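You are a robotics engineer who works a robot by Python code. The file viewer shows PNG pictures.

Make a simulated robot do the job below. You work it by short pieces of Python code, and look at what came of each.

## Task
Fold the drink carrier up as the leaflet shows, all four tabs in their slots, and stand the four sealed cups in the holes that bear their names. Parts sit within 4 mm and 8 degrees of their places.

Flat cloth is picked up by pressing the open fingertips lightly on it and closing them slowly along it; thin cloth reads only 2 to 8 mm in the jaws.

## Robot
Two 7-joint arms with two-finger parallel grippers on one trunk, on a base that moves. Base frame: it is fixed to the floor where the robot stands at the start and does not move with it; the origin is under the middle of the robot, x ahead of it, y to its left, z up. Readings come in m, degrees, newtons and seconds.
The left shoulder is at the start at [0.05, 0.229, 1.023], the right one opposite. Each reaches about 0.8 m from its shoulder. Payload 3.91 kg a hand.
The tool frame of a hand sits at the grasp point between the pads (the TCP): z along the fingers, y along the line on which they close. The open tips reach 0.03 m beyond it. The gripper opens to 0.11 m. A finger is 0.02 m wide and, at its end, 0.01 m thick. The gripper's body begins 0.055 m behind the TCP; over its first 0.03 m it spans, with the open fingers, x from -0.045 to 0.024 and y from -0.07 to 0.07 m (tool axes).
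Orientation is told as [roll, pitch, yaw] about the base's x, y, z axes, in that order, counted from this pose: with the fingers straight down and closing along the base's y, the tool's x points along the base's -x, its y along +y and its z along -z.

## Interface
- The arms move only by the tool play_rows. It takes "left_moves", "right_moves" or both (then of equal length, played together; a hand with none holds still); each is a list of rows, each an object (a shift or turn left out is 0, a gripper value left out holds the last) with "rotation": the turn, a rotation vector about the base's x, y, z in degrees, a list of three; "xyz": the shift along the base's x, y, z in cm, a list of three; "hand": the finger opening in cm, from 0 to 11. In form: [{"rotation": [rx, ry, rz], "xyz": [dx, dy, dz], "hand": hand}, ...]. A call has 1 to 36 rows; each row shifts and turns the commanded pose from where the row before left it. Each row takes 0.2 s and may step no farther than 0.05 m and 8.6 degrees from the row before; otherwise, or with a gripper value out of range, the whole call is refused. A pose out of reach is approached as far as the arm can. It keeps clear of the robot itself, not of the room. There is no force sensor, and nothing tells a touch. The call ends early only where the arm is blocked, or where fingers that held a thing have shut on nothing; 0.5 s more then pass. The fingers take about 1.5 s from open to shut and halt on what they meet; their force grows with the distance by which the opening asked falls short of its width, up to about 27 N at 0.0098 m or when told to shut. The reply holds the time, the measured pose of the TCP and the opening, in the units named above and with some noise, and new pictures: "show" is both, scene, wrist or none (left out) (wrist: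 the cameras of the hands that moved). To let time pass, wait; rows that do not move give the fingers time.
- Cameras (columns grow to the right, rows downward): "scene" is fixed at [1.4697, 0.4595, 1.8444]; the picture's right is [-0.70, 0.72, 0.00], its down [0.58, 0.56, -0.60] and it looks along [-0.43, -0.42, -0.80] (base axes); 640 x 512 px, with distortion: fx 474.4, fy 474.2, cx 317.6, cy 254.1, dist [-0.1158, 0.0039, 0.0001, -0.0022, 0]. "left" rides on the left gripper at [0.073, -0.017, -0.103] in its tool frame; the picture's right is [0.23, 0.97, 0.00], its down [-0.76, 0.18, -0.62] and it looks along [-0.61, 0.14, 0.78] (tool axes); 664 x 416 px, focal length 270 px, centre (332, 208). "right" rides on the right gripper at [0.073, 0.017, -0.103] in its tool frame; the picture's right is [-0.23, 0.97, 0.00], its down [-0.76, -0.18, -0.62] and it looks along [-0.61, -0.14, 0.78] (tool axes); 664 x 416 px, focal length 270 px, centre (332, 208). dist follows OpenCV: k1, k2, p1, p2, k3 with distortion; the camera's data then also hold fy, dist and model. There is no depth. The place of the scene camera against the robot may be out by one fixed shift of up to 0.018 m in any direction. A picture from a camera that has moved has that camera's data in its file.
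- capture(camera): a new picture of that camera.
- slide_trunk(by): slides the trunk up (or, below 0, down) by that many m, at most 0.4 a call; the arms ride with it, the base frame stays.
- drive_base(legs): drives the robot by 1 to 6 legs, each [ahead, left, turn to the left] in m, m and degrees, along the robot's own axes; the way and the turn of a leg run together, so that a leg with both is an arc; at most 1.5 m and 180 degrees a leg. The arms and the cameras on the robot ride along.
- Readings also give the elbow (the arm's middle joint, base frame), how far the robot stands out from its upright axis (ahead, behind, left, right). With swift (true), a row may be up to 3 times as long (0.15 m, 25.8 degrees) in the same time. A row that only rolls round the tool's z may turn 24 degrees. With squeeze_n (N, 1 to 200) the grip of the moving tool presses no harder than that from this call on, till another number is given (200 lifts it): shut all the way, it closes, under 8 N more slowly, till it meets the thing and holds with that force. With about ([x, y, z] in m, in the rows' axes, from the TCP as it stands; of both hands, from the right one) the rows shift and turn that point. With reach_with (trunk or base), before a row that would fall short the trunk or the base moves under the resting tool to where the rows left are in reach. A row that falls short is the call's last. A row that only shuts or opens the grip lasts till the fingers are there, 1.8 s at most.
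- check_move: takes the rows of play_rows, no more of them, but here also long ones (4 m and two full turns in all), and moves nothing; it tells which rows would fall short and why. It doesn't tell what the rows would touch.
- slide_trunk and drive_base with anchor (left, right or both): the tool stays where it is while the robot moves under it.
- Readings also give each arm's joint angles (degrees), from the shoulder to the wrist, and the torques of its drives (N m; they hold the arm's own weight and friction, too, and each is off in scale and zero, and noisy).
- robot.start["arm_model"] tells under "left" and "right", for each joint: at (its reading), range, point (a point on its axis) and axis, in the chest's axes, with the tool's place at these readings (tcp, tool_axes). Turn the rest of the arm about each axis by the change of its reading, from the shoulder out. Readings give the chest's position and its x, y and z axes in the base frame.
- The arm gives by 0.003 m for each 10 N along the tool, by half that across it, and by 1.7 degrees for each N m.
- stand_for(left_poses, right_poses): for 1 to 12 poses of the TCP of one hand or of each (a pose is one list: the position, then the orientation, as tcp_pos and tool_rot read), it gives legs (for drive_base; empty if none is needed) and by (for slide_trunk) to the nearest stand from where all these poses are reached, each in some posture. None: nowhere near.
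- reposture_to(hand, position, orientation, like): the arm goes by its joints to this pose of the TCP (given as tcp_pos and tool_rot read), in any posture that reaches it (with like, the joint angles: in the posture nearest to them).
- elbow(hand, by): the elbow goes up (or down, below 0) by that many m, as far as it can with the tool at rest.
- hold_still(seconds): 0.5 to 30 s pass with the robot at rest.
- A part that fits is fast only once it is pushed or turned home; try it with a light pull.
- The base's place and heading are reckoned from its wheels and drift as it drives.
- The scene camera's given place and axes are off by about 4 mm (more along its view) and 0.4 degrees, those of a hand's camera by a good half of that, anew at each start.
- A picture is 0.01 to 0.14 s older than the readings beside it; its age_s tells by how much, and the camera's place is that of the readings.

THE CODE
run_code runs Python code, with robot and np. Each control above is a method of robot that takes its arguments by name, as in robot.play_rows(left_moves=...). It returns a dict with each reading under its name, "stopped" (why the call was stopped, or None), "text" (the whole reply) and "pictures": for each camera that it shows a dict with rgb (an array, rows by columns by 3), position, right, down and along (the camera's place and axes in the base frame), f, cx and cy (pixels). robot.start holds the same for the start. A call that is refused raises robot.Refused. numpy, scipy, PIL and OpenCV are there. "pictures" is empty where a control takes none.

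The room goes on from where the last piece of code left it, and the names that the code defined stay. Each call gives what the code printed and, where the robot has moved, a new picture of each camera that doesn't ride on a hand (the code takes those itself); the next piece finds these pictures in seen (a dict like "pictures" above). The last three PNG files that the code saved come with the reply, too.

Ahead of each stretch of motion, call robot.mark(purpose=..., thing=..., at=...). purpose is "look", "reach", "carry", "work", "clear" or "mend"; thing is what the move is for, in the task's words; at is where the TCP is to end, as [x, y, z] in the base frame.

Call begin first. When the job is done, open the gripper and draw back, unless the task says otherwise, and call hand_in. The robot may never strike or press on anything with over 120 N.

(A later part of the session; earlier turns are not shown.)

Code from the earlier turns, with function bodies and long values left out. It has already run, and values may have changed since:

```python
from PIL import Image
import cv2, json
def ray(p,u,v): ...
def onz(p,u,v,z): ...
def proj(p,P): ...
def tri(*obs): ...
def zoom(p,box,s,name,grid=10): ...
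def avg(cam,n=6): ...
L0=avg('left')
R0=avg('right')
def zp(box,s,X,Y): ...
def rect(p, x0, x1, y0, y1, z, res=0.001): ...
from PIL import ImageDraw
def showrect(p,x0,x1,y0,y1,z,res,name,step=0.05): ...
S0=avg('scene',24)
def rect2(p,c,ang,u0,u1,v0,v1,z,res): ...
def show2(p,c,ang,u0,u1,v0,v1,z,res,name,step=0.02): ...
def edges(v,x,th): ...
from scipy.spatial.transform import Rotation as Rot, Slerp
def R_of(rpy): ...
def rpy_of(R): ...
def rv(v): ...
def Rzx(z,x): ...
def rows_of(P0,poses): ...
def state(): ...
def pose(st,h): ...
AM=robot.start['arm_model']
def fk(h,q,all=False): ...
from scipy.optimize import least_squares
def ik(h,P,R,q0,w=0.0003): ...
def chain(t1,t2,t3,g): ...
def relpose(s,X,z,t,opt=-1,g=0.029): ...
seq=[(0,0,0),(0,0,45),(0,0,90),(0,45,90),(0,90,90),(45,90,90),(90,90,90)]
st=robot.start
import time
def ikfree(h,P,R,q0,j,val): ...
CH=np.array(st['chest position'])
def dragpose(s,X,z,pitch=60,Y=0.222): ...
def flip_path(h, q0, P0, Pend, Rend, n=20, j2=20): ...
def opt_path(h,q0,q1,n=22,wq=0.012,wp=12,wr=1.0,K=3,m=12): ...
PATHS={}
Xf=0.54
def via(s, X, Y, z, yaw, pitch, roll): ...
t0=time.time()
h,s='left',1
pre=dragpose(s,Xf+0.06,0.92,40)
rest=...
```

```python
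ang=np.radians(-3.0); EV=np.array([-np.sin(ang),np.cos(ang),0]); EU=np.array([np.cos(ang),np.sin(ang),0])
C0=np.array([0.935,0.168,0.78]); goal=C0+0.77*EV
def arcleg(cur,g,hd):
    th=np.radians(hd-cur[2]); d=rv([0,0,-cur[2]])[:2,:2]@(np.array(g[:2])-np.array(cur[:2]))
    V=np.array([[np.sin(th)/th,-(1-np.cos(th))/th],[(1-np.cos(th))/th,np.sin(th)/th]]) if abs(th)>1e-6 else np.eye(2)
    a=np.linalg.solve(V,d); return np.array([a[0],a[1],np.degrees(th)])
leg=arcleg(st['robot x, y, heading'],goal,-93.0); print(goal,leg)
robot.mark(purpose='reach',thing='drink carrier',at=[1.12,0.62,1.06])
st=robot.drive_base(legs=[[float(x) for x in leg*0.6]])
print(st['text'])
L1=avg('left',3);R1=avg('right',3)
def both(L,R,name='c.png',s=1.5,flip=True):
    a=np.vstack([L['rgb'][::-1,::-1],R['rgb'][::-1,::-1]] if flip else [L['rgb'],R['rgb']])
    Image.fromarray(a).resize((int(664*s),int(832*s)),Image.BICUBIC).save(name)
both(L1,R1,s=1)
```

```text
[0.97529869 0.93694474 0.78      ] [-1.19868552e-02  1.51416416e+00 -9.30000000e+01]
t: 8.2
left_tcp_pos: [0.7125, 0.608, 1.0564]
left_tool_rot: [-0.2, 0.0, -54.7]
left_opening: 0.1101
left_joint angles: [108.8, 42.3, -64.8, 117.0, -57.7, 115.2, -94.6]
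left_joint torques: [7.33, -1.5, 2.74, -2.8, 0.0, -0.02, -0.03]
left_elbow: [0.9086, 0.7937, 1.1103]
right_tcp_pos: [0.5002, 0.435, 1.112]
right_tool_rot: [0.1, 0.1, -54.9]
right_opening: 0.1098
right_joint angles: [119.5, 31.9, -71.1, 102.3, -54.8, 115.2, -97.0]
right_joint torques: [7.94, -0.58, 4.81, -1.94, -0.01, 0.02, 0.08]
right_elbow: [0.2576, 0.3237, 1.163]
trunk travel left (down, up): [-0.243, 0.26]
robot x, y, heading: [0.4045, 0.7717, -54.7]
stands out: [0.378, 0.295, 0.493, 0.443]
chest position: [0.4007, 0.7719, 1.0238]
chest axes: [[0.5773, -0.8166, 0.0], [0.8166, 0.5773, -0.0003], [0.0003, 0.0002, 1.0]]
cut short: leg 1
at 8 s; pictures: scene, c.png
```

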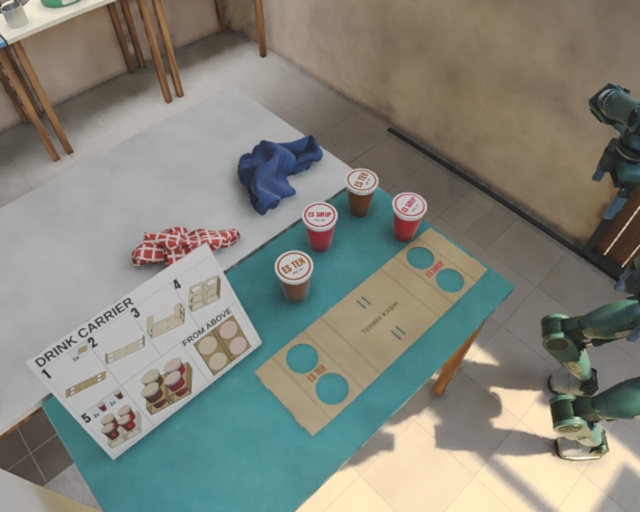

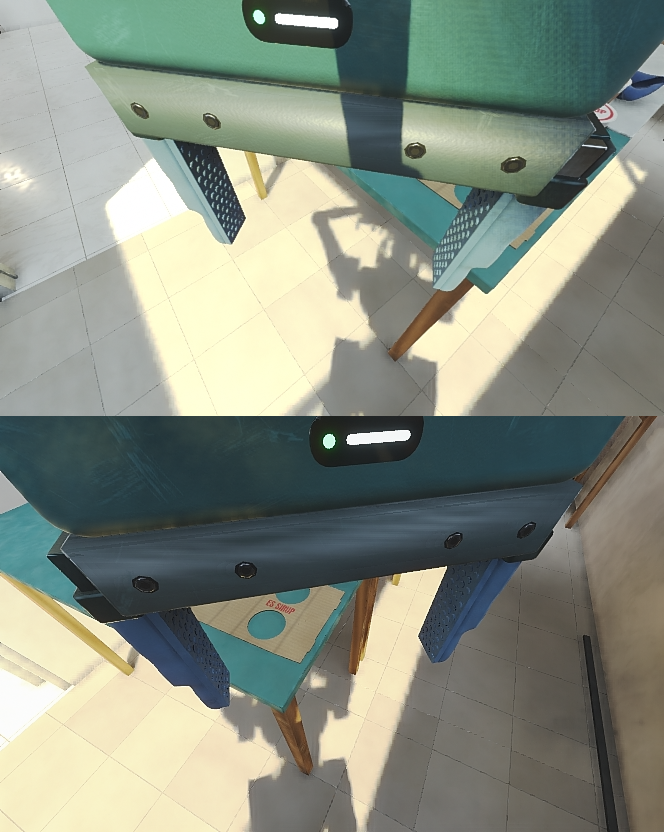

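```python
print(st['stopped'])
print(onz(R1,663-301,415-(663-416),0.78), onz(R1,663-286,415-(708-416),0.777), onz(L1,663-488,415-288,0.777), onz(L1,663-5,415-298,0))
zoom(R1,(300,100,480,260),6,'a.png')
```

```text
None
[0.6180213  0.29075297 0.78      ] [0.6045599  0.37544416 0.777     ] [0.61829777 0.3822239  0.777     ] [1.90718986 1.43097617 0.        ]
at 8 s; pictures: a.png
```

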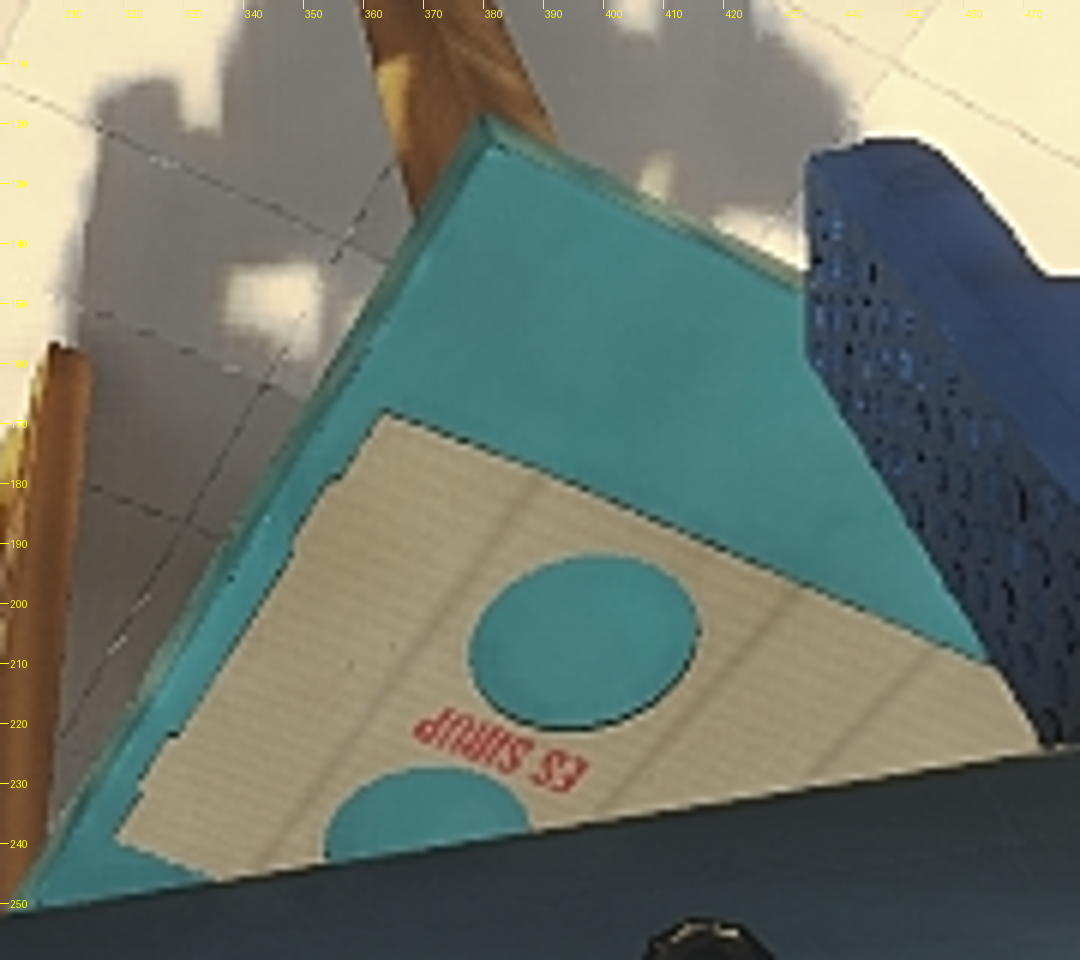

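```python
leg=arcleg(st['robot x, y, heading'],goal,-93.0); print(leg)
st=robot.drive_base(legs=[[float(x) for x in leg]])
print(st['text'],st['stopped'])
L2=avg('left',5);R2=avg('right',5)
both(L2,R2,s=1.5)
```

```text
[ 4.65678511e-05  6.05446062e-01 -3.83000000e+01]
t: 13.9
left_tcp_pos: [1.1157, 0.6089, 1.0573]
left_tool_rot: [0.1, -0.1, -93.3]
left_opening: 0.1101
left_joint angles: [108.8, 42.3, -64.8, 117.0, -57.7, 115.2, -94.6]
left_joint torques: [7.39, -1.77, 2.8, -2.88, -0.01, 0.03, -0.01]
left_elbow: [1.3789, 0.6325, 1.1129]
right_tcp_pos: [0.8409, 0.6053, 1.1122]
right_tool_rot: [0.1, 0.0, -93.4]
right_opening: 0.1098
right_joint angles: [119.5, 31.9, -71.1, 102.3, -54.8, 115.2, -97.0]
right_joint torques: [7.87, -0.3, 4.73, -2.07, -0.01, 0.01, 0.04]
right_elbow: [0.5799, 0.6695, 1.1642]
trunk travel left (down, up): [-0.243, 0.26]
robot x, y, heading: [0.9733, 0.9332, -93.3]
stands out: [0.378, 0.295, 0.492, 0.443]
chest position: [0.9735, 0.9321, 1.0226]
chest axes: [[-0.0585, -0.9983, 0.0], [0.9983, -0.0585, 0.0002], [-0.0002, 0.0, 1.0]] None
at 14 s; pictures: scene, c.png
```

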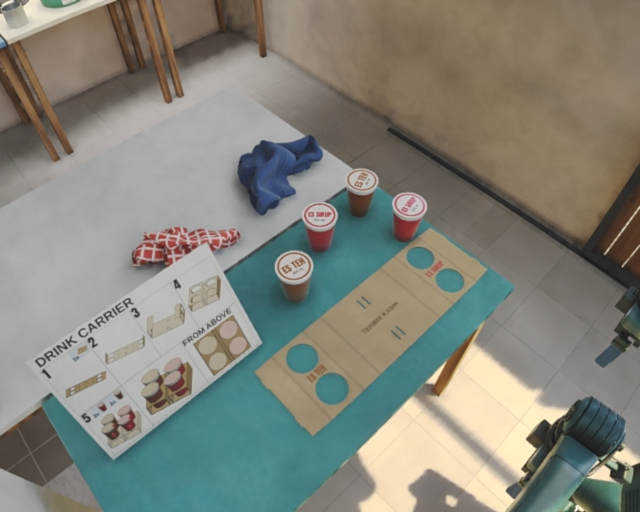

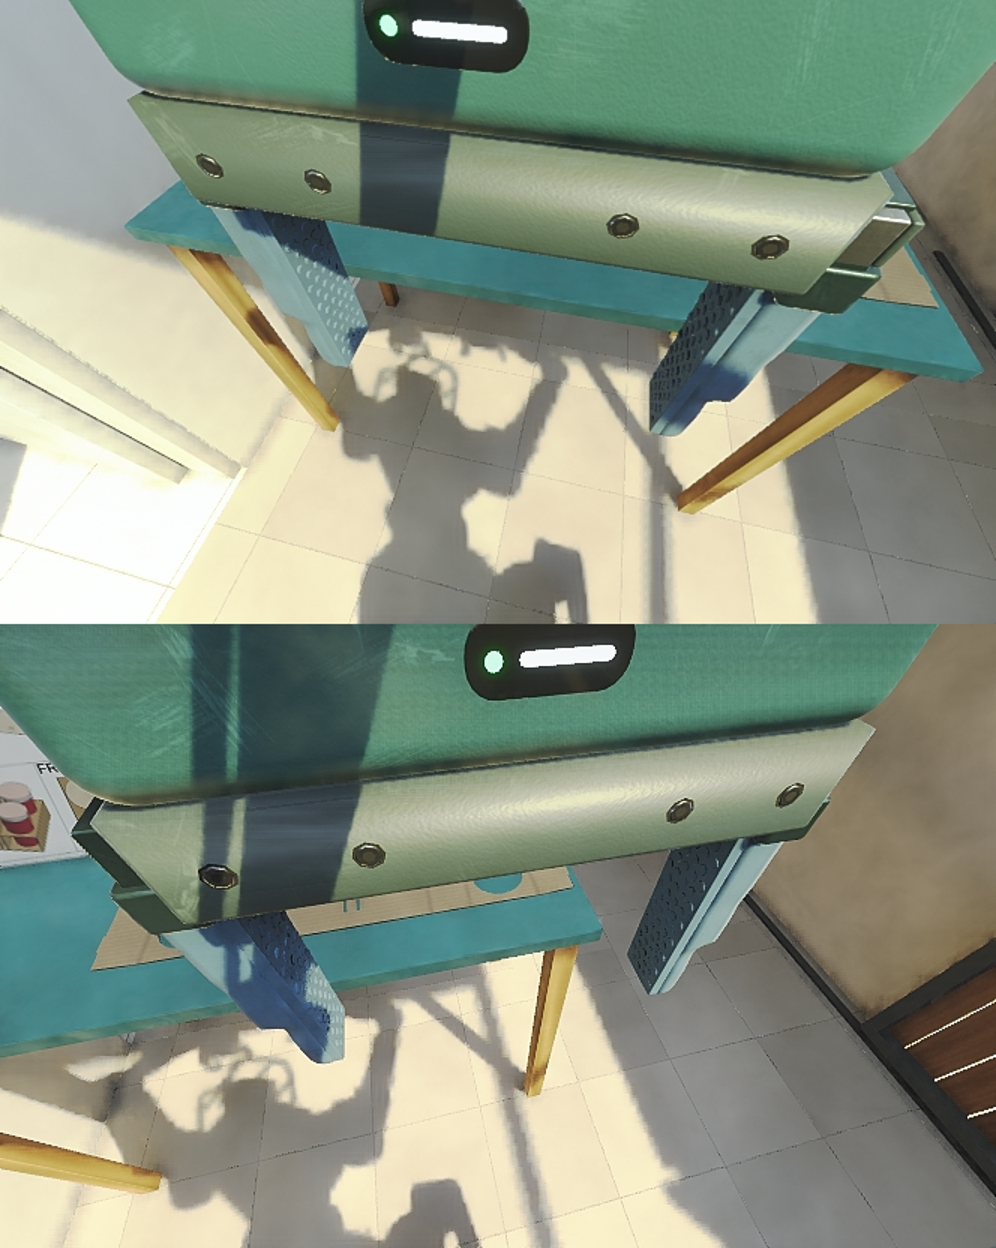

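```python
BO=np.array([0.9733,0.9332,0]); BR=rv([0,0,-93.33])
def W(P): return (BO+BR@P[0],BR@P[1])+tuple(P[2:])
def Wp(p): return BO+BR@np.array(p,float)
def rel(p): return BR.T@(np.array(p)-BO)
def rpose(st,h):
    p,R=pose(st,h); return rel(p),BR.T@R
def relcam(p):
    q=dict(p); q['position']=rel(p['position'])
    for k in ('right','down','along'): q[k]=BR.T@np.array(p[k])
    return q
def fl(X,Y,s=1.5): return (663.5-X/s, 415.5-(Y/s)%416)
r2=relcam(R2);l2=relcam(L2)
print(onz(r2,*fl(92,969),0.78),onz(r2,*fl(571,886),0.78),onz(l2,*fl(937,306),0.78),onz(r2,*fl(601,929),0.777),onz(l2,*fl(125,227),0.777))
def mark(purpose,thing,p): robot.mark(purpose=purpose,thing=thing,at=[float(x) for x in Wp(p)])
for h,s in (('right',-1),('left',1)):
    pre=dragpose(s,0.60,0.92,40)
    q1,e=ikfree(h,pre[0]-np.array([0,0,1.023]),pre[1],np.array([40,20,0,80,0,-60,90.]),2,-25)
    mark('reach','drink carrier',pre[0])
    P,R=W(pre)
    try:
        st=robot.reposture_to(hand=h,position=[float(x) for x in P],orientation=[float(x) for x in rpy_of(R)],like=[float(x) for x in q1])
        print(st['stopped'])
    except robot.Refused as ex: print(h,'refused',ex)
print(st['text'])
```

```text
[0.66621261 0.34735376 0.78      ] [ 0.66672239 -0.30526363  0.78      ] [ 0.66860103 -0.3064145   0.78      ] [ 0.57912826 -0.31852872  0.777     ] [0.56927128 0.77078087 0.777     ]
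None
None
t: 24.6
left_tcp_pos: [1.1605, 0.3199, 0.919]
left_tool_rot: [-50.3, 0.0, -3.3]
left_opening: 0.1101
left_joint angles: [67.6, 45.5, -57.5, 105.0, 39.3, -76.9, 141.0]
left_joint torques: [9.43, 2.3, 4.15, 2.9, -0.96, 0.61, -0.07]
left_elbow: [1.3932, 0.6423, 0.9472]
right_tcp_pos: [0.7172, 0.3474, 0.9208]
right_tool_rot: [50.1, 0.3, 176.7]
right_opening: 0.1098
right_joint angles: [67.9, 45.5, -57.7, 105.0, 39.7, -77.0, 141.0]
right_joint torques: [9.71, 1.49, 6.74, 0.92, -0.55, 0.46, 0.06]
right_elbow: [0.518, 0.6911, 0.9477]
trunk travel left (down, up): [-0.243, 0.26]
robot x, y, heading: [0.9734, 0.9332, -93.3]
stands out: [0.664, 0.295, 0.511, 0.511]
chest position: [0.9738, 0.9321, 1.023]
chest axes: [[-0.0585, -0.9983, 0.0], [0.9983, -0.0585, 0.0], [0.0, 0.0, 1.0]]
at 25 s; pictures: scene
```

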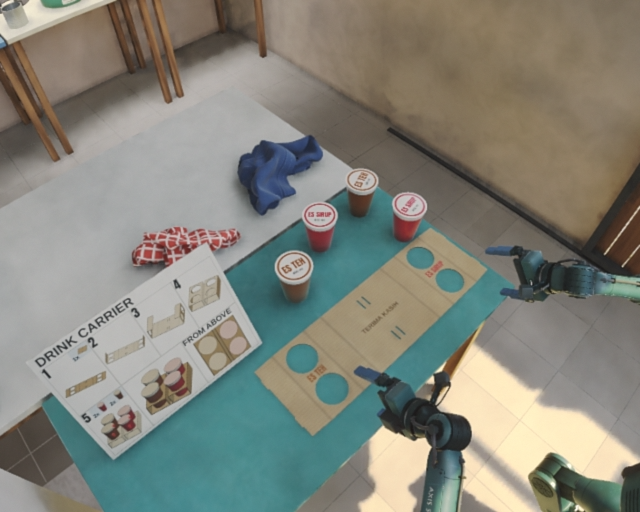

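```python
def shots(n=6):
    return relcam(avg('left',n)),relcam(avg('right',n))
L3,R3=shots(8)
def big(p,name,s=2,rot=0):
    a=np.rot90(p['rgb'],rot); Image.fromarray(a).resize((int(a.shape[1]*s),int(a.shape[0]*s)),Image.BICUBIC).save(name)
big(L3,'a.png');big(R3,'b.png')
ps=[robot.capture(camera='left')['pictures']['left'] for i in range(5)]
print([p['position'].round(4).tolist() for p in ps],[p['along'].round(4).tolist() for p in ps])
print(rpose(st,'left'),rpose(st,'right'))
```

```text
[[1.0903, 0.393, 0.9983], [1.0903, 0.393, 0.9983], [1.0903, 0.393, 0.9983], [1.0903, 0.393, 0.9983], [1.0903, 0.393, 0.9983]] [[0.5735, -0.5457, -0.611], [0.5735, -0.5457, -0.611], [0.5735, -0.5457, -0.611], [0.5735, -0.5457, -0.611], [0.5735, -0.5457, -0.611]]
(array([0.60139063, 0.22250852, 0.919     ]), array([[ 5.23598752e-04, -6.38767730e-01,  7.69399450e-01],
       [-9.99999863e-01, -3.34458032e-04,  4.02856647e-04],
       [ 3.46944695e-18, -7.69399555e-01, -6.38767818e-01]])) (array([ 0.59968692, -0.22164037,  0.9208    ]), array([[-5.23591574e-04,  6.41451647e-01,  7.67163288e-01],
       [ 9.99986155e-01, -3.68098621e-03,  3.76029333e-03],
       [ 5.23596383e-03,  7.67154636e-01, -6.41440839e-01]]))
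at 25 s; pictures: a.png, b.png
```

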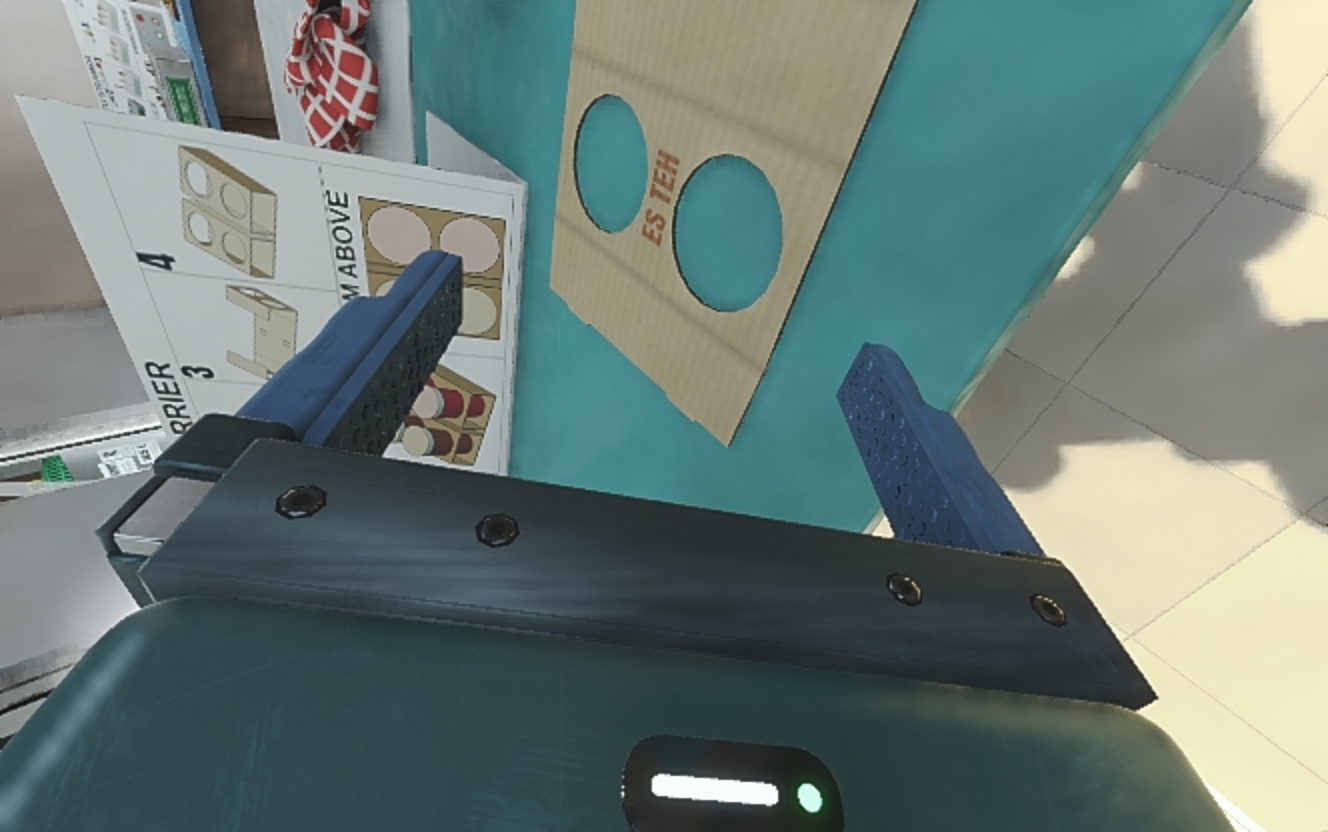

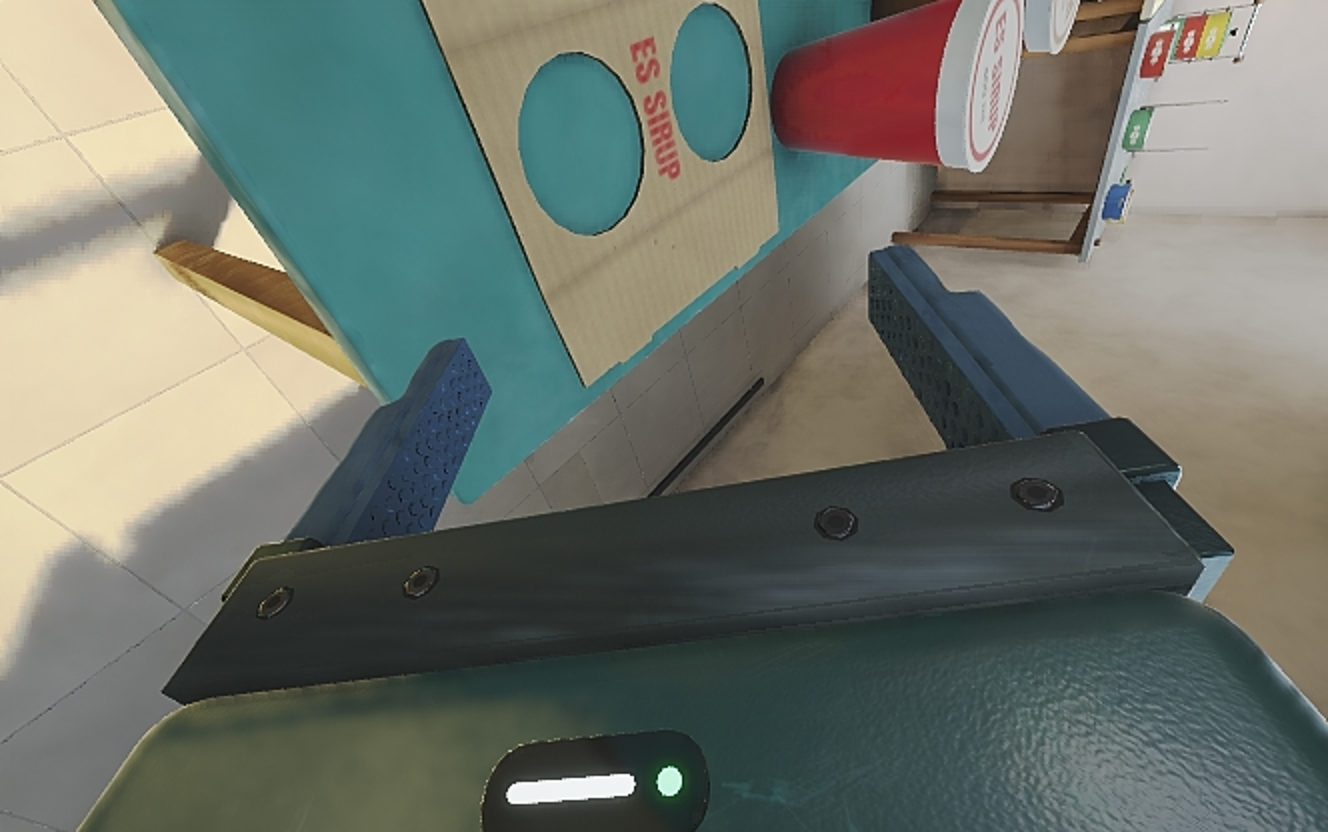

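```python
def toolcam(p,P):
    q=dict(p); q['position']=P[1].T@(p['position']-P[0])
    for k in ('right','down','along'): q[k]=P[1].T@p[k]
    return q
TL=toolcam(L3,rpose(st,'left'));TR=toolcam(R3,rpose(st,'right'))
st3=st
for T in (TL,TR):
    print({k:np.round(T[k],4) for k in ('position','right','down','along')})
    print(((proj(T,np.array([[x,y,0.03] for y in (-.055,.055) for x in (.01,-.01)]))+.5)*2).round(1).tolist())
# finger side view: plane x=+0.01
def planeview(p,o,e1,e2,r1,r2,res,name=None,step=0.01):
    a=np.arange(*r1,res);b=np.arange(*r2,res);A,B=np.meshgrid(a,b)
    P=np.array(o)+A.reshape(-1,1)*np.array(e1)+B.reshape(-1,1)*np.array(e2)
    uv=proj(p,P).reshape(*A.shape,2).astype(np.float32)
    uv[((P-p['position'])@p['along']).reshape(A.shape)<0.005]=-10
    img=cv2.remap(p['rgb'],uv[...,0],uv[...,1],cv2.INTER_CUBIC)
    im=Image.fromarray(img.copy());d=ImageDraw.Draw(im)
    for x in np.arange(np.ceil(r1[0]/step)*step,r1[1],step):
        X=(x-r1[0])/res; d.line([X,0,X,10],fill='yellow'); d.text((X+2,10),'%d'%round(x*1000),fill='yellow')
        for y in np.arange(np.ceil(r2[0]/step)*step,r2[1],step):
            Y=(y-r2[0])/res; d.rectangle([X-1,Y-1,X,Y],fill='yellow')
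    for y in np.arange(np.ceil(r2[0]/step)*step,r2[1],step):
        Y=(y-r2[0])/res; d.line([0,Y,10,Y],fill='yellow'); d.text((12,Y-5),'%d'%round(y*1000),fill='yellow')
    if name: im.save(name)
    return np.array(im),img,a,b
planeview(TL,[0.01,0,0],[0,1,0],[0,0,1],(-0.085,0.085),(-0.06,0.04),0.00015,'a.png')
a=planeview(L3,[0,0,0.78],[0,-1,0],[-1,0,0],(-0.38,-0.08),(-0.9,-0.55),0.0004,None,0.02)[0]
b=planeview(R3,[0,0,0.78],[0,-1,0],[-1,0,0],(0.06,0.36),(-0.9,-0.55),0.0004,None,0.02)[0]
Image.fromarray(np.hstack([a,b])).save('b.png')
z1=zoom(L3,(200,110,260,180),8,'c.png');z2=zoom(L3,(400,150,460,220),8,'c.png');z3=zoom(R3,(200,150,260,220),8,'c.png');z4=zoom(R3,(410,110,470,180),8,'c.png')
Image.fromarray(np.vstack([np.hstack([z1,z2]),np.hstack([z3,z4])])).save('c.png')
```

```text
{'position': array([ 0.0743, -0.017 , -0.1037]), 'right': array([ 0.2287,  0.9735, -0.0016]), 'down': array([-0.7635,  0.1784, -0.6206]), 'along': array([-0.604 ,  0.1432,  0.7841])}
[[461.9, 258.0], [461.8, 325.7], [858.6, 343.1], [829.6, 398.2]]
{'position': array([ 0.0745,  0.0157, -0.1037]), 'right': array([-2.252e-01,  9.743e-01, -3.000e-04]), 'down': array([-0.7596, -0.1758, -0.6262]), 'along': array([-0.6102, -0.1408,  0.7798])}
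[[473.5, 338.6], [502.3, 393.9], [871.3, 254.2], [870.8, 322.0]]
at 25 s; pictures: a.png, b.png, c.png
```

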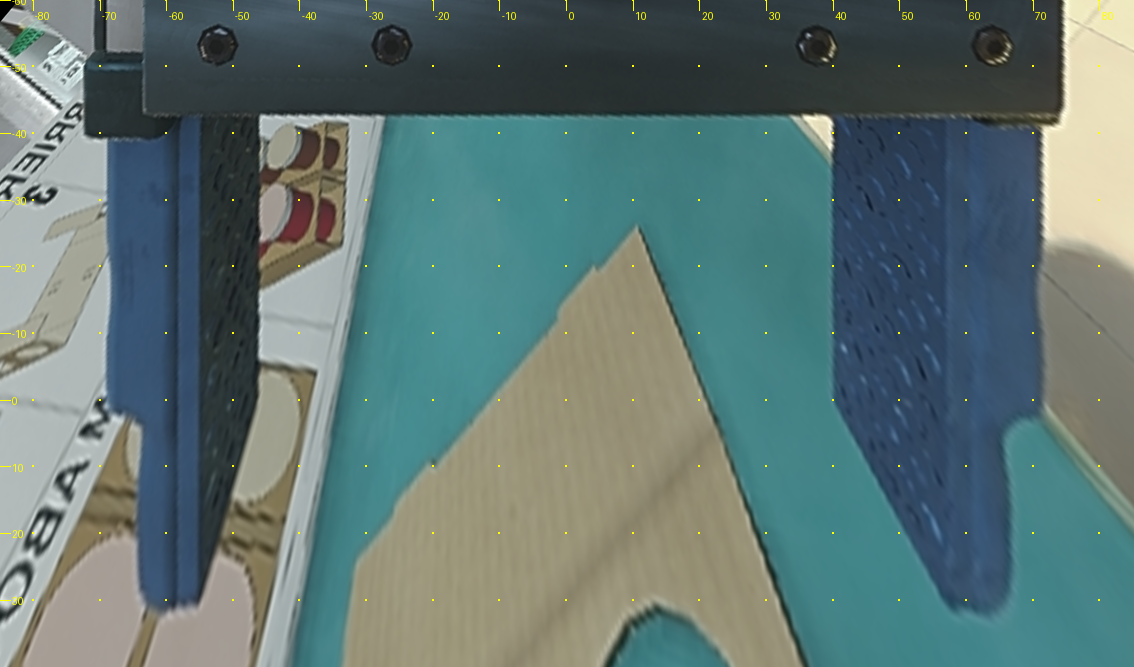

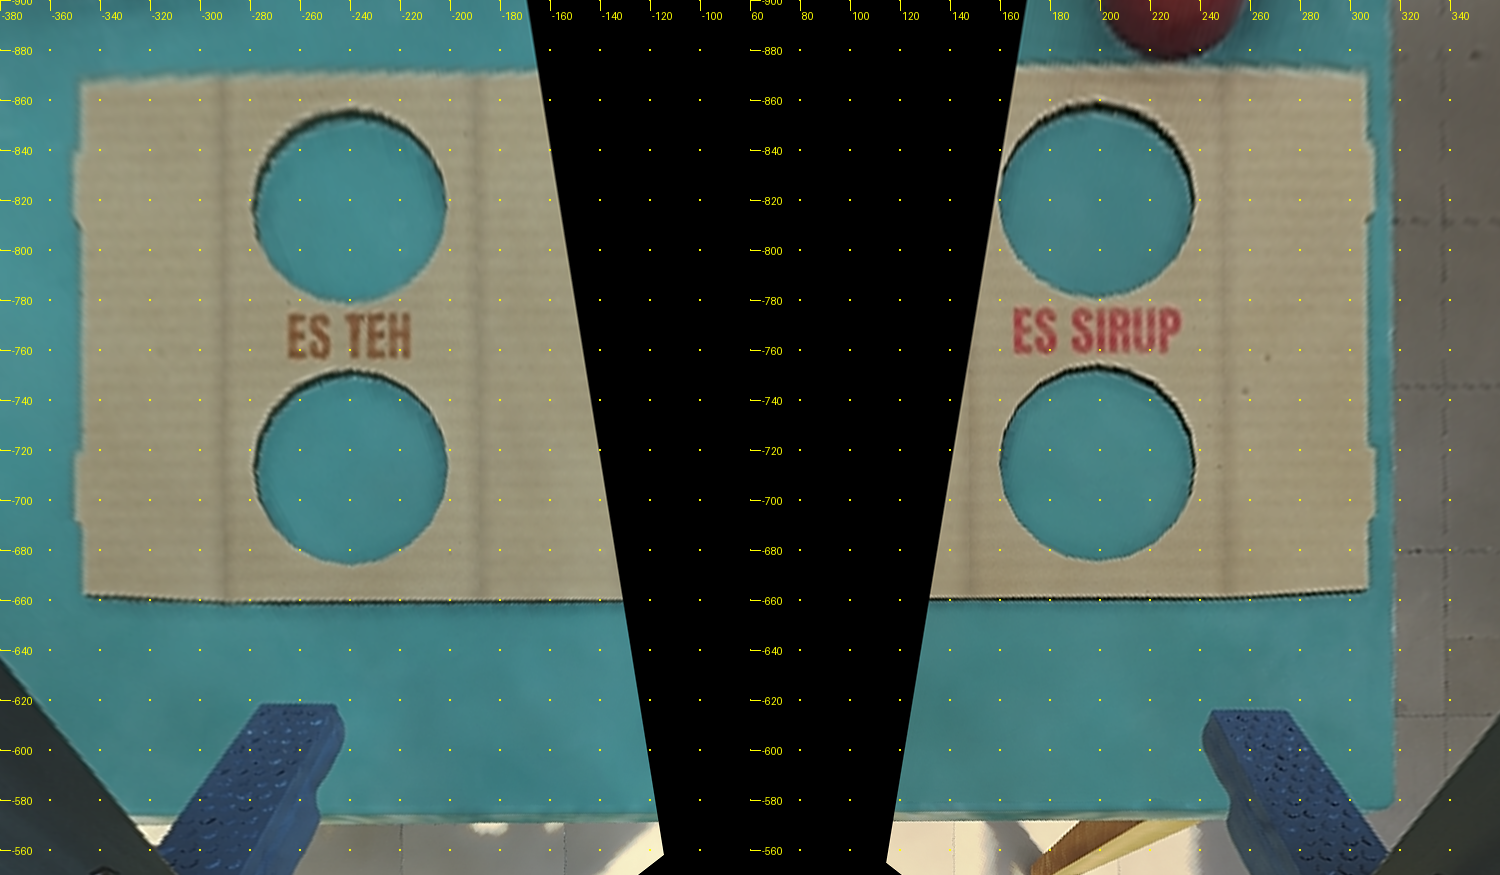

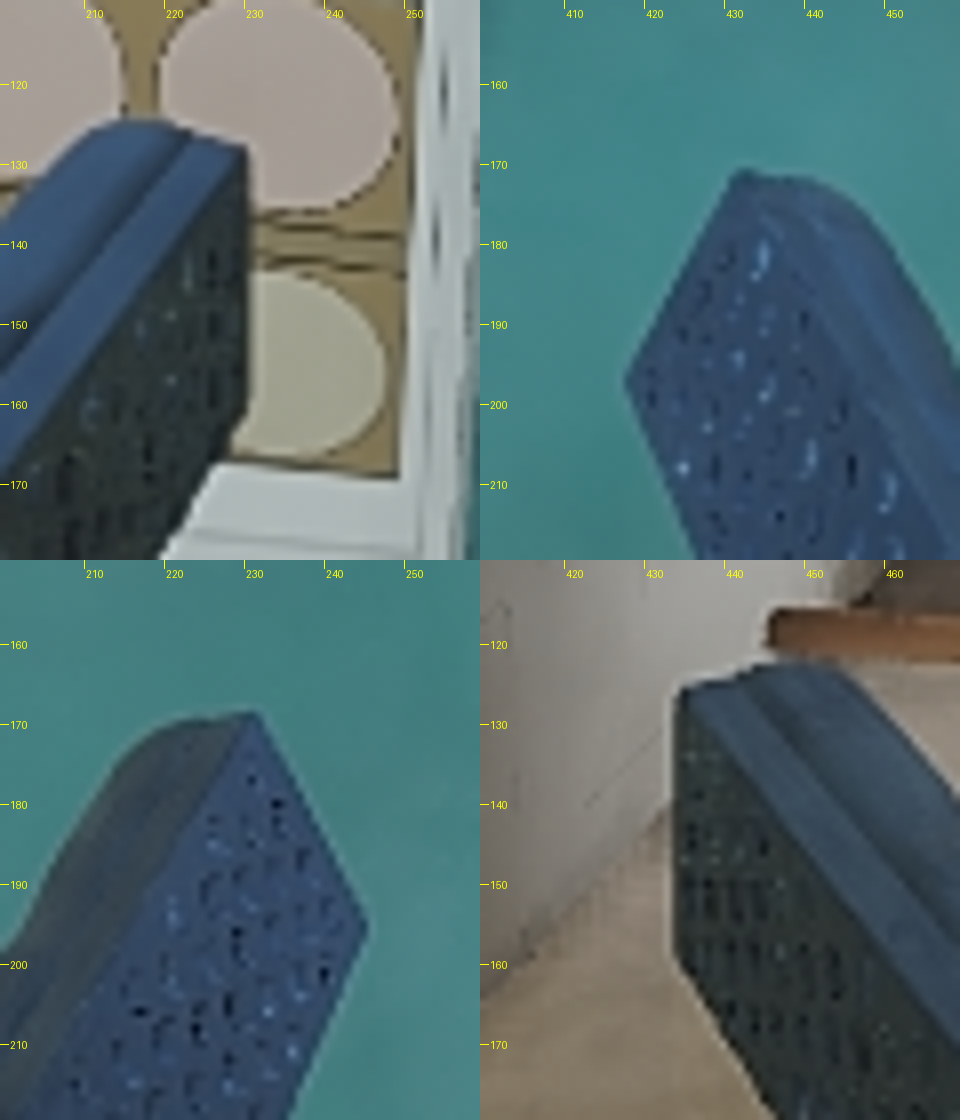

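```python
np.set_printoptions(suppress=True,precision=4,linewidth=160)
print(fk('left',np.zeros(7),True)[2],fk('left',np.zeros(7))[0])
CHr=np.array([0.0011,0.0003,1.023])
def fkr(st,h):
    P,R=fk(h,np.array(st[h+'_joint angles'])); return P+CHr,R
def dif(A,B): return np.r_[(A[0]-B[0])*1000,Rot.from_matrix(A[1]@B[1].T).as_rotvec(degrees=True)].round(2)
CMD={'left':dragpose(1,0.60,0.92,40),'right':dragpose(-1,0.60,0.92,40)}
for h in CMD: print(h,'read-cmd',dif(rpose(st,h),CMD[h]),'fk-cmd',dif(fkr(st,h),CMD[h]))
for p,s_,h in ((L0,robot.start,'left'),(R0,robot.start,'right')):
    T=toolcam(p,pose(s_,h)); print({k:np.round(T[k],4) for k in ('position','right','down','along')})
for p,h in ((L3,'left'),(R3,'right')):
    T=toolcam(p,fkr(st,h)); print({k:np.round(T[k],4) for k in ('position','right','down','along')})
for p,h in ((l2,'left'),(r2,'right')):
    T=toolcam(p,fkr(robot.start,h)); print({k:np.round(T[k],4) for k in ('position','right','down','along')})
print(L3['f'],R3['f'])
```

```text
[[ 0.05    0.1646  0.    ]
 [ 0.05    0.229   0.    ]
 [ 0.05    0.229  -0.093 ]
 [ 0.07    0.229  -0.31  ]
 [ 0.05    0.229  -0.4059]
 [ 0.05    0.2289 -0.61  ]
 [ 0.0501  0.2289 -0.665 ]] [ 0.0501  0.2289 -0.8   ]
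left read-cmd [ 1.39  0.51 -1.    0.   -0.3   0.03] fk-cmd [-0.    0.7  -1.38 -0.07 -0.28  0.09]
right read-cmd [-0.31  0.36  0.8   0.3  -0.1   0.03] fk-cmd [-0.55  0.82 -0.75  0.13 -0.07  0.03]
{'position': array([ 0.0731, -0.0189, -0.1037]), 'right': array([0.226 , 0.9741, 0.0008]), 'down': array([-0.7612,  0.1771, -0.6239]), 'along': array([-0.6078,  0.1403,  0.7815])}
{'position': array([ 0.073 ,  0.0176, -0.1014]), 'right': array([-0.2276,  0.9737, -0.0012]), 'down': array([-0.7606, -0.1786, -0.6242]), 'along': array([-0.608 , -0.1412,  0.7813])}
{'position': array([ 0.0745, -0.018 , -0.1029]), 'right': array([ 0.2271,  0.9739, -0.0012]), 'down': array([-0.7638,  0.1773, -0.6205]), 'along': array([-0.6042,  0.1419,  0.7841])}
{'position': array([ 0.0739,  0.0172, -0.1047]), 'right': array([-0.2274,  0.9738, -0.0004]), 'down': array([-0.7604, -0.1778, -0.6247]), 'along': array([-0.6084, -0.1418,  0.781 ])}
{'position': array([ 0.0725, -0.0178, -0.1031]), 'right': array([0.2267, 0.9739, 0.001 ]), 'down': array([-0.7614,  0.1778, -0.6234]), 'along': array([-0.6074,  0.1406,  0.7818])}
{'position': array([ 0.0734,  0.0182, -0.1031]), 'right': array([-0.2278,  0.9737, -0.0012]), 'down': array([-0.7607, -0.1788, -0.6242]), 'along': array([-0.608 , -0.1413,  0.7813])}
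270.2 270.2
at 25 s; pictures: none, as the robot has not moved
```

```python
from scipy.ndimage import map_coordinates
def nomR(s):
    M=np.array([[s*0.2272,0.9738,0],[-0.7611,s*0.1776,-0.6238],[-0.6075,s*0.1417,0.7816]]).T
    u,_,v=np.linalg.svd(M); return u@v
NOM={'left':(np.array([0.073,-0.017,-0.103]),nomR(1)),'right':(np.array([0.073,0.017,-0.103]),nomR(-1))}
CAL={'left':np.zeros(6),'right':np.zeros(6),'scene':np.zeros(6)}
SC=relcam(S0)
def mk(pos,M,base,rgb=None):
    q={k:base[k] for k in ('f','cx','cy','fy','dist') if k in base}
    q.update(position=pos,right=M[:,0],down=M[:,1],along=M[:,2],rgb=rgb); return q
def camof(h,P=None,rgb=None,c=None):
    c=CAL[h] if c is None else c
    if h=='scene':
        M=np.stack([SC['right'],SC['down'],SC['along']],1); u,_,v=np.linalg.svd(M)
        return mk(SC['position']+c[:3]/1000,rv(c[3:])@u@v,SC,rgb)
    p,M=NOM[h]; return mk(P[0]+P[1]@(p+c[:3]/1000),P[1]@rv(c[3:])@M,{'f':270.2,'cx':331.5,'cy':207.5},rgb)
def rays(p,uv):
    uv=np.atleast_2d(uv).astype(float); fx=p['f'];fy=p.get('fy',fx)
    if 'dist' in p:
        K=np.array([[fx,0,p['cx']],[0,fy,p['cy']],[0,0,1]])
        xy=cv2.undistortPointsIter(uv[:,None].copy(),K,np.array(p['dist']),None,None,(3,30,1e-9))[:,0]
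    else: xy=(uv-[p['cx'],p['cy']])/fx
    return xy[:,:1]*p['right']+xy[:,1:]*p['down']+p['along']
def onzs(p,uv,z):
    d=rays(p,uv); return p['position']+d*((z-p['position'][2])/d[:,2:])
# carrier frame: a = ahead (X), u = left (Y); pose cp=(X,Y,yawdeg); dims mm
D0=dict(uh=220.5,ah=52.3,r=38.7,w=106,ue=328)
def c2w(cp,a,u,z):
    c,s=np.cos(np.radians(cp[2])),np.sin(np.radians(cp[2]))
    a=np.asarray(a)/1000;u=np.asarray(u)/1000
    return np.stack([cp[0]+c*a-s*u,cp[1]+s*a+c*u,z+0*a],-1)
def w2c(cp,P):
    c,s=np.cos(np.radians(cp[2])),np.sin(np.radians(cp[2])); x=P[...,0]-cp[0];y=P[...,1]-cp[1]
    return (c*x+s*y)*1000,(-s*x+c*y)*1000
def samp(p,uv,ch=None):
    if ch is None: return np.stack([samp(p,uv,c) for c in range(3)],-1)
    return map_coordinates(p['rgb'][...,ch].astype(float),[uv[:,1],uv[:,0]],order=1,cval=np.nan)
def flat_edges(p,cp,z,D,span=6):
    F=[]
    for su in (1,-1):
        for sa in (1,-1):
            for t in np.radians(np.arange(0,360,10)):
                F.append((sa*D['ah']+D['r']*np.cos(t),su*D['uh']+D['r']*np.sin(t),-np.cos(t),-np.sin(t),0))
            for u in np.arange(4,262,8): F.append((sa*D['w'],su*u,sa,0,1))
            for a in list(np.arange(2,38,5))+[84,89,94]: F.append((sa*a,su*D['ue'],0,su,2))
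    out=[];ts=np.linspace(-span,span,49)
    for a,u,na,nu,k in F:
        P=c2w(cp,a+na*ts,u+nu*ts,z)
        if ((P-p['position'])@p['along']).min()<0.02: continue
        uv=proj(p,P); c=samp(p,uv)
        if np.isnan(c).any(): continue
        i,o=c[:3].mean(0),c[-3:].mean(0)
        if not(i[0]>i[2]+12 and i[0]>i[1]-6 and o[1]>o[0]+25 and abs(o[1]-o[2])<22 and i[0]>o[0]+40 and o[1]>85): continue
        r=c[:,0]; th=(i[0]+o[0])/2; j=np.where((r[:-1]>=th)&(r[1:]<th))[0]
        if len(j)!=1: continue
        j=j[0];f=(r[j]-th)/(r[j]-r[j+1]); out.append([*(uv[j]*(1-f)+uv[j+1]*f),k])
    return np.array(out)
def flat_res(p,E,cp,z,D):
    P=onzs(p,E[:,:2],z); a,u=w2c(cp,P); a=abs(a);u=abs(u)
    r=np.where(E[:,2]==0,np.hypot(a-D['ah'],u-D['uh'])-D['r'],np.where(E[:,2]==1,a-D['w'],u-D['ue']))
    dist=np.linalg.norm(P-p['position'],axis=1); px=1000*dist/p['f']*np.sqrt(dist/abs(p['position'][2]-z))
    return r/px
cp0=np.array([0.7668,0.0205,0.2]); ZT=0.779
CAL['scene'][:3]=(np.r_[cp0[:2],0]-rel([0.9293,0.16,0]))*1000
VIEWS=[dict(h='left',P=fkr(st,'left'),rgb=L3['rgb'],k=0),dict(h='right',P=fkr(st,'right'),rgb=R3['rgb'],k=0),dict(h='right',P=fkr(robot.start,'right'),rgb=R2['rgb'],k=0),dict(h='left',P=fkr(robot.start,'left'),rgb=L2['rgb'],k=0),dict(h='scene',P=None,rgb=S0['rgb'],k=0)]
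CPS=[cp0];D=dict(D0)
FING=[('left',0.1101,np.array([[230.5,127.4],[230.5,161.2],[432.0,170.2],[417.3,197.2]])),('right',0.1098,np.array([[231.3,168.1],[245.6,195.2],[433.8,125.6],[433.6,159.3]]))]
I0=(np.zeros(3),np.eye(3))
def bundle(verbose=True):
    global ZT,D
    for V in VIEWS: V['E']=flat_edges(camof(V['h'],V['P'],V['rgb']),CPS[V['k']],ZT,D,7)
    VV=[V for V in VIEWS if len(V['E'])>3]
    keys=list(D); n=len(CPS)
    x0=np.r_[CAL['left'],CAL['right'],CAL['scene'],ZT*1000,[D[k] for k in keys],np.concatenate([c*[1000,1000,1] for c in CPS]),np.zeros(6*len(VV))]
    def un(x):
        return {'left':x[:6],'right':x[6:12],'scene':x[12:18]},x[18]/1000,dict(zip(keys,x[19:24])),[x[24+3*i:27+3*i]/[1000,1000,1] for i in range(n)],x[24+3*n:].reshape(-1,6)
    def f(x,parts=False):
        cal,z,d,cps,dv=un(x); r=[]
        for V,e in zip(VV,dv):
            P=None if V['P'] is None else (V['P'][0]+e[:3]/1000,rv(e[3:])@V['P'][1])
            r.append(flat_res(camof(V['h'],P,None,cal[V['h']]),V['E'],cps[V['k']],z,d)/0.6)
        for h,o,uv in FING:
            r.append((proj(camof(h,I0,None,cal[h]),np.array([[x_,y,0.03] for y in (-o/2,o/2) for x_ in (.01,-.01)]))-uv).ravel()/0.4)
        if parts: return r
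        r+=[cal['left']/[2.5,2.5,2.5,.25,.25,.25],cal['right']/[2.5,2.5,2.5,.25,.25,.25],cal['scene']/[20,20,12,.4,.4,.8],(dv/[.4,.4,.4,.07,.07,.07]).ravel()]
        return np.concatenate(r)
    s=least_squares(f,x0,loss='soft_l1',diff_step=None,x_scale='jac',max_nfev=40)
    cal,ZT,D,cps,dv=un(s.x); CAL.update(cal); CPS[:]=cps
    sd=np.sqrt(np.diag(np.linalg.inv(s.jac.T@s.jac)))
    if verbose:
        print(CAL,'\nZT',ZT,sd[18],{k:round(float(v),2) for k,v in D.items()},sd[19:24],'\n',CPS,sd[24:24+3*n])
        print([(len(r),round(float(np.sqrt(np.mean(r**2))),2)) for r in f(s.x,True)]); print(dv.round(2))
bundle(False);bundle()
```

```text
{'left': array([ 0.2357, -0.1369,  1.1685,  0.144 ,  0.0745,  0.1056]), 'right': array([-0.8749, -0.4117,  1.4488, -0.0117,  0.0654, -0.254 ]), 'scene': array([-8.1797, 14.51  , -6.8925,  0.0756, -0.0671,  0.1022])} 
ZT 0.7800638341949303 1.092349582213115 {'uh': 220.83, 'ah': 52.17, 'r': 38.75, 'w': 105.44, 'ue': 328.17} [0.5084 0.2313 0.1655 0.4236 0.8918] 
 [array([0.7664, 0.0213, 0.3433])] [1.0767 0.4588 0.0734]
[(128, 0.25), (106, 0.27), (83, 0.23), (13, 0.13), (316, 0.16), (8, 0.82), (8, 1.19)]
[[ 0.07 -0.19  0.03 -0.02 -0.01 -0.02]
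 [ 0.02  0.2  -0.25  0.03  0.02  0.  ]
 [-0.12  0.    0.13  0.02 -0.01  0.02]
 [ 0.04 -0.01  0.06 -0.01 -0.02  0.  ]
 [ 0.    0.    0.    0.    0.    0.  ]]
at 25 s; pictures: none, as the robot has not moved
```

```python
from scipy.interpolate import PchipInterpolator
from scipy.spatial.transform import RotationSpline
OPEN={'left':11.0,'right':11.0}
def ease(n,k=1.0):
    t=np.linspace(0,1,n+1)[1:]; return (1-k)*t+k*(0.5-0.5*np.cos(np.pi*t))
def spline(h,wps,n,hand=None,k=0.8,start=None):
    P=[start or CMD[h]]+list(wps)
    d=[max(np.linalg.norm(b[0]-a[0])/0.04,Rot.from_matrix(b[1]@a[1].T).magnitude()/np.radians(8),1e-3) for a,b in zip(P,P[1:])]
    s=np.r_[0,np.cumsum(d)]/sum(d); s[-1]=1; t=np.clip(ease(n,k),0,1)
    pos=PchipInterpolator(s,[p[0] for p in P])(t); R=Slerp(s,Rot.from_matrix([p[1] for p in P]))(t).as_matrix()
    return [(pos[i],R[i],hand if i==0 else None) for i in range(n)]
def mkrows(paths):
    return {h+'_moves':rows_of(W(CMD[h]),[W(p) for p in ps]) for h,ps in paths.items() if ps}
def chk(**paths): return robot.check_move(**mkrows(paths))['text']
LOG=[]
def play(squeeze=None,quiet=False,**paths):
    global st
    kw=mkrows(paths)
    if squeeze: kw['squeeze_n']=squeeze
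    st=robot.play_rows(**kw)
    for h,ps in paths.items():
        if ps: CMD[h]=(np.array(ps[-1][0]),np.array(ps[-1][1]))
    LOG.append((st,dict(CMD)))
    extra={k:v for k,v in st.items() if k not in robot.start}
    if st['stopped'] or extra: print('STOPPED',st['stopped'],extra)
    if not quiet: report()
    return not(st['stopped'] or extra)
def report():
    print('t',st['t'],'chest',rel(st['chest position']).round(4),st['trunk travel left (down, up)'])
    for h in CMD:
        print(h,'cmd',CMD[h][0].round(4),'read-cmd',dif(rpose(st,h),CMD[h]),'fk-cmd',dif(fkr(st,h),CMD[h]),'open',st[h+'_opening'],'\n    q',st[h+'_joint angles'],'tau',st[h+'_joint torques'])
def look(n=5):
    return [camof(h,fkr(st,h),avg(h,n)['rgb']) for h in ('left','right')]
def scene(n=8): return camof('scene',None,avg('scene',n)['rgb'])
SG={'left':1,'right':-1}
cp=CPS[0]; Yc=cp[1]
def dp(s,X,z,pitch=60,u=0.2208):
    p,R=dragpose(s,X-s*u*np.radians(cp[2]),z,pitch,u); return (p+[0,Yc,0],R)
def sh(P,d): return (P[0]+np.array(d),P[1])
test={h:[dp(s,0.70,0.8145),dp(s,0.557,0.8145),dp(s,0.52,0.84,35,0.26),sh(relpose(s,0.49,0.779,(0,0,0)),[0,Yc,0])]+[sh(relpose(s,0.535,0.779,t),[0,Yc,0]) for t in seq] for h,s in SG.items()}
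print(chk(left=test['left']),chk(right=test['right']),chk(left=test['left'][:-2],right=test['right'][:-2]))
print(chk(left=test['left'][:-2]+[test['left'][-3]]*2,right=test['right']))
mark('reach','drink carrier',dp(-1,0.70,0.8145)[0])
play(**{h:spline(h,[dp(s,0.695,0.838)],7,2.4) for h,s in SG.items()})
L4,R4=look(); big(L4,'a.png');big(R4,'b.png')
```

```text
every row is in reach every row is in reach every row is in reach
every row is in reach
STOPPED None {"left joints allow a turn about the tool's z of": [290.0, -60.0], "right joints allow a turn about the tool's z of": [100.0, -300.0]}
t 26.6 chest [0.0011 0.0006 1.023 ] [-0.243, 0.26]
left cmd [0.6937 0.2421 0.838 ] read-cmd [ 0.13 -0.01 -0.6  -0.2  -0.1   0.03] fk-cmd [-0.63  0.16 -1.61 -0.17 -0.07 -0.07] open 0.0236 
    q [72.9, 27.5, -59.0, 60.4, 52.0, -74.3, 116.7] tau [12.84, 1.43, 3.29, 3.81, -0.34, 0.43, -0.09]
right cmd [ 0.6963 -0.1995  0.838 ] read-cmd [ 1.14  0.05 -0.1  -0.   -0.1  -0.07] fk-cmd [-0.25  0.69 -0.52  0.12 -0.1   0.05] open 0.0239 
    q [73.9, 22.5, -60.3, 58.9, 49.9, -75.1, 120.4] tau [12.32, 0.83, 5.04, 1.97, -0.31, 0.45, 0.12]
at 27 s; pictures: scene, a.png, b.png
```

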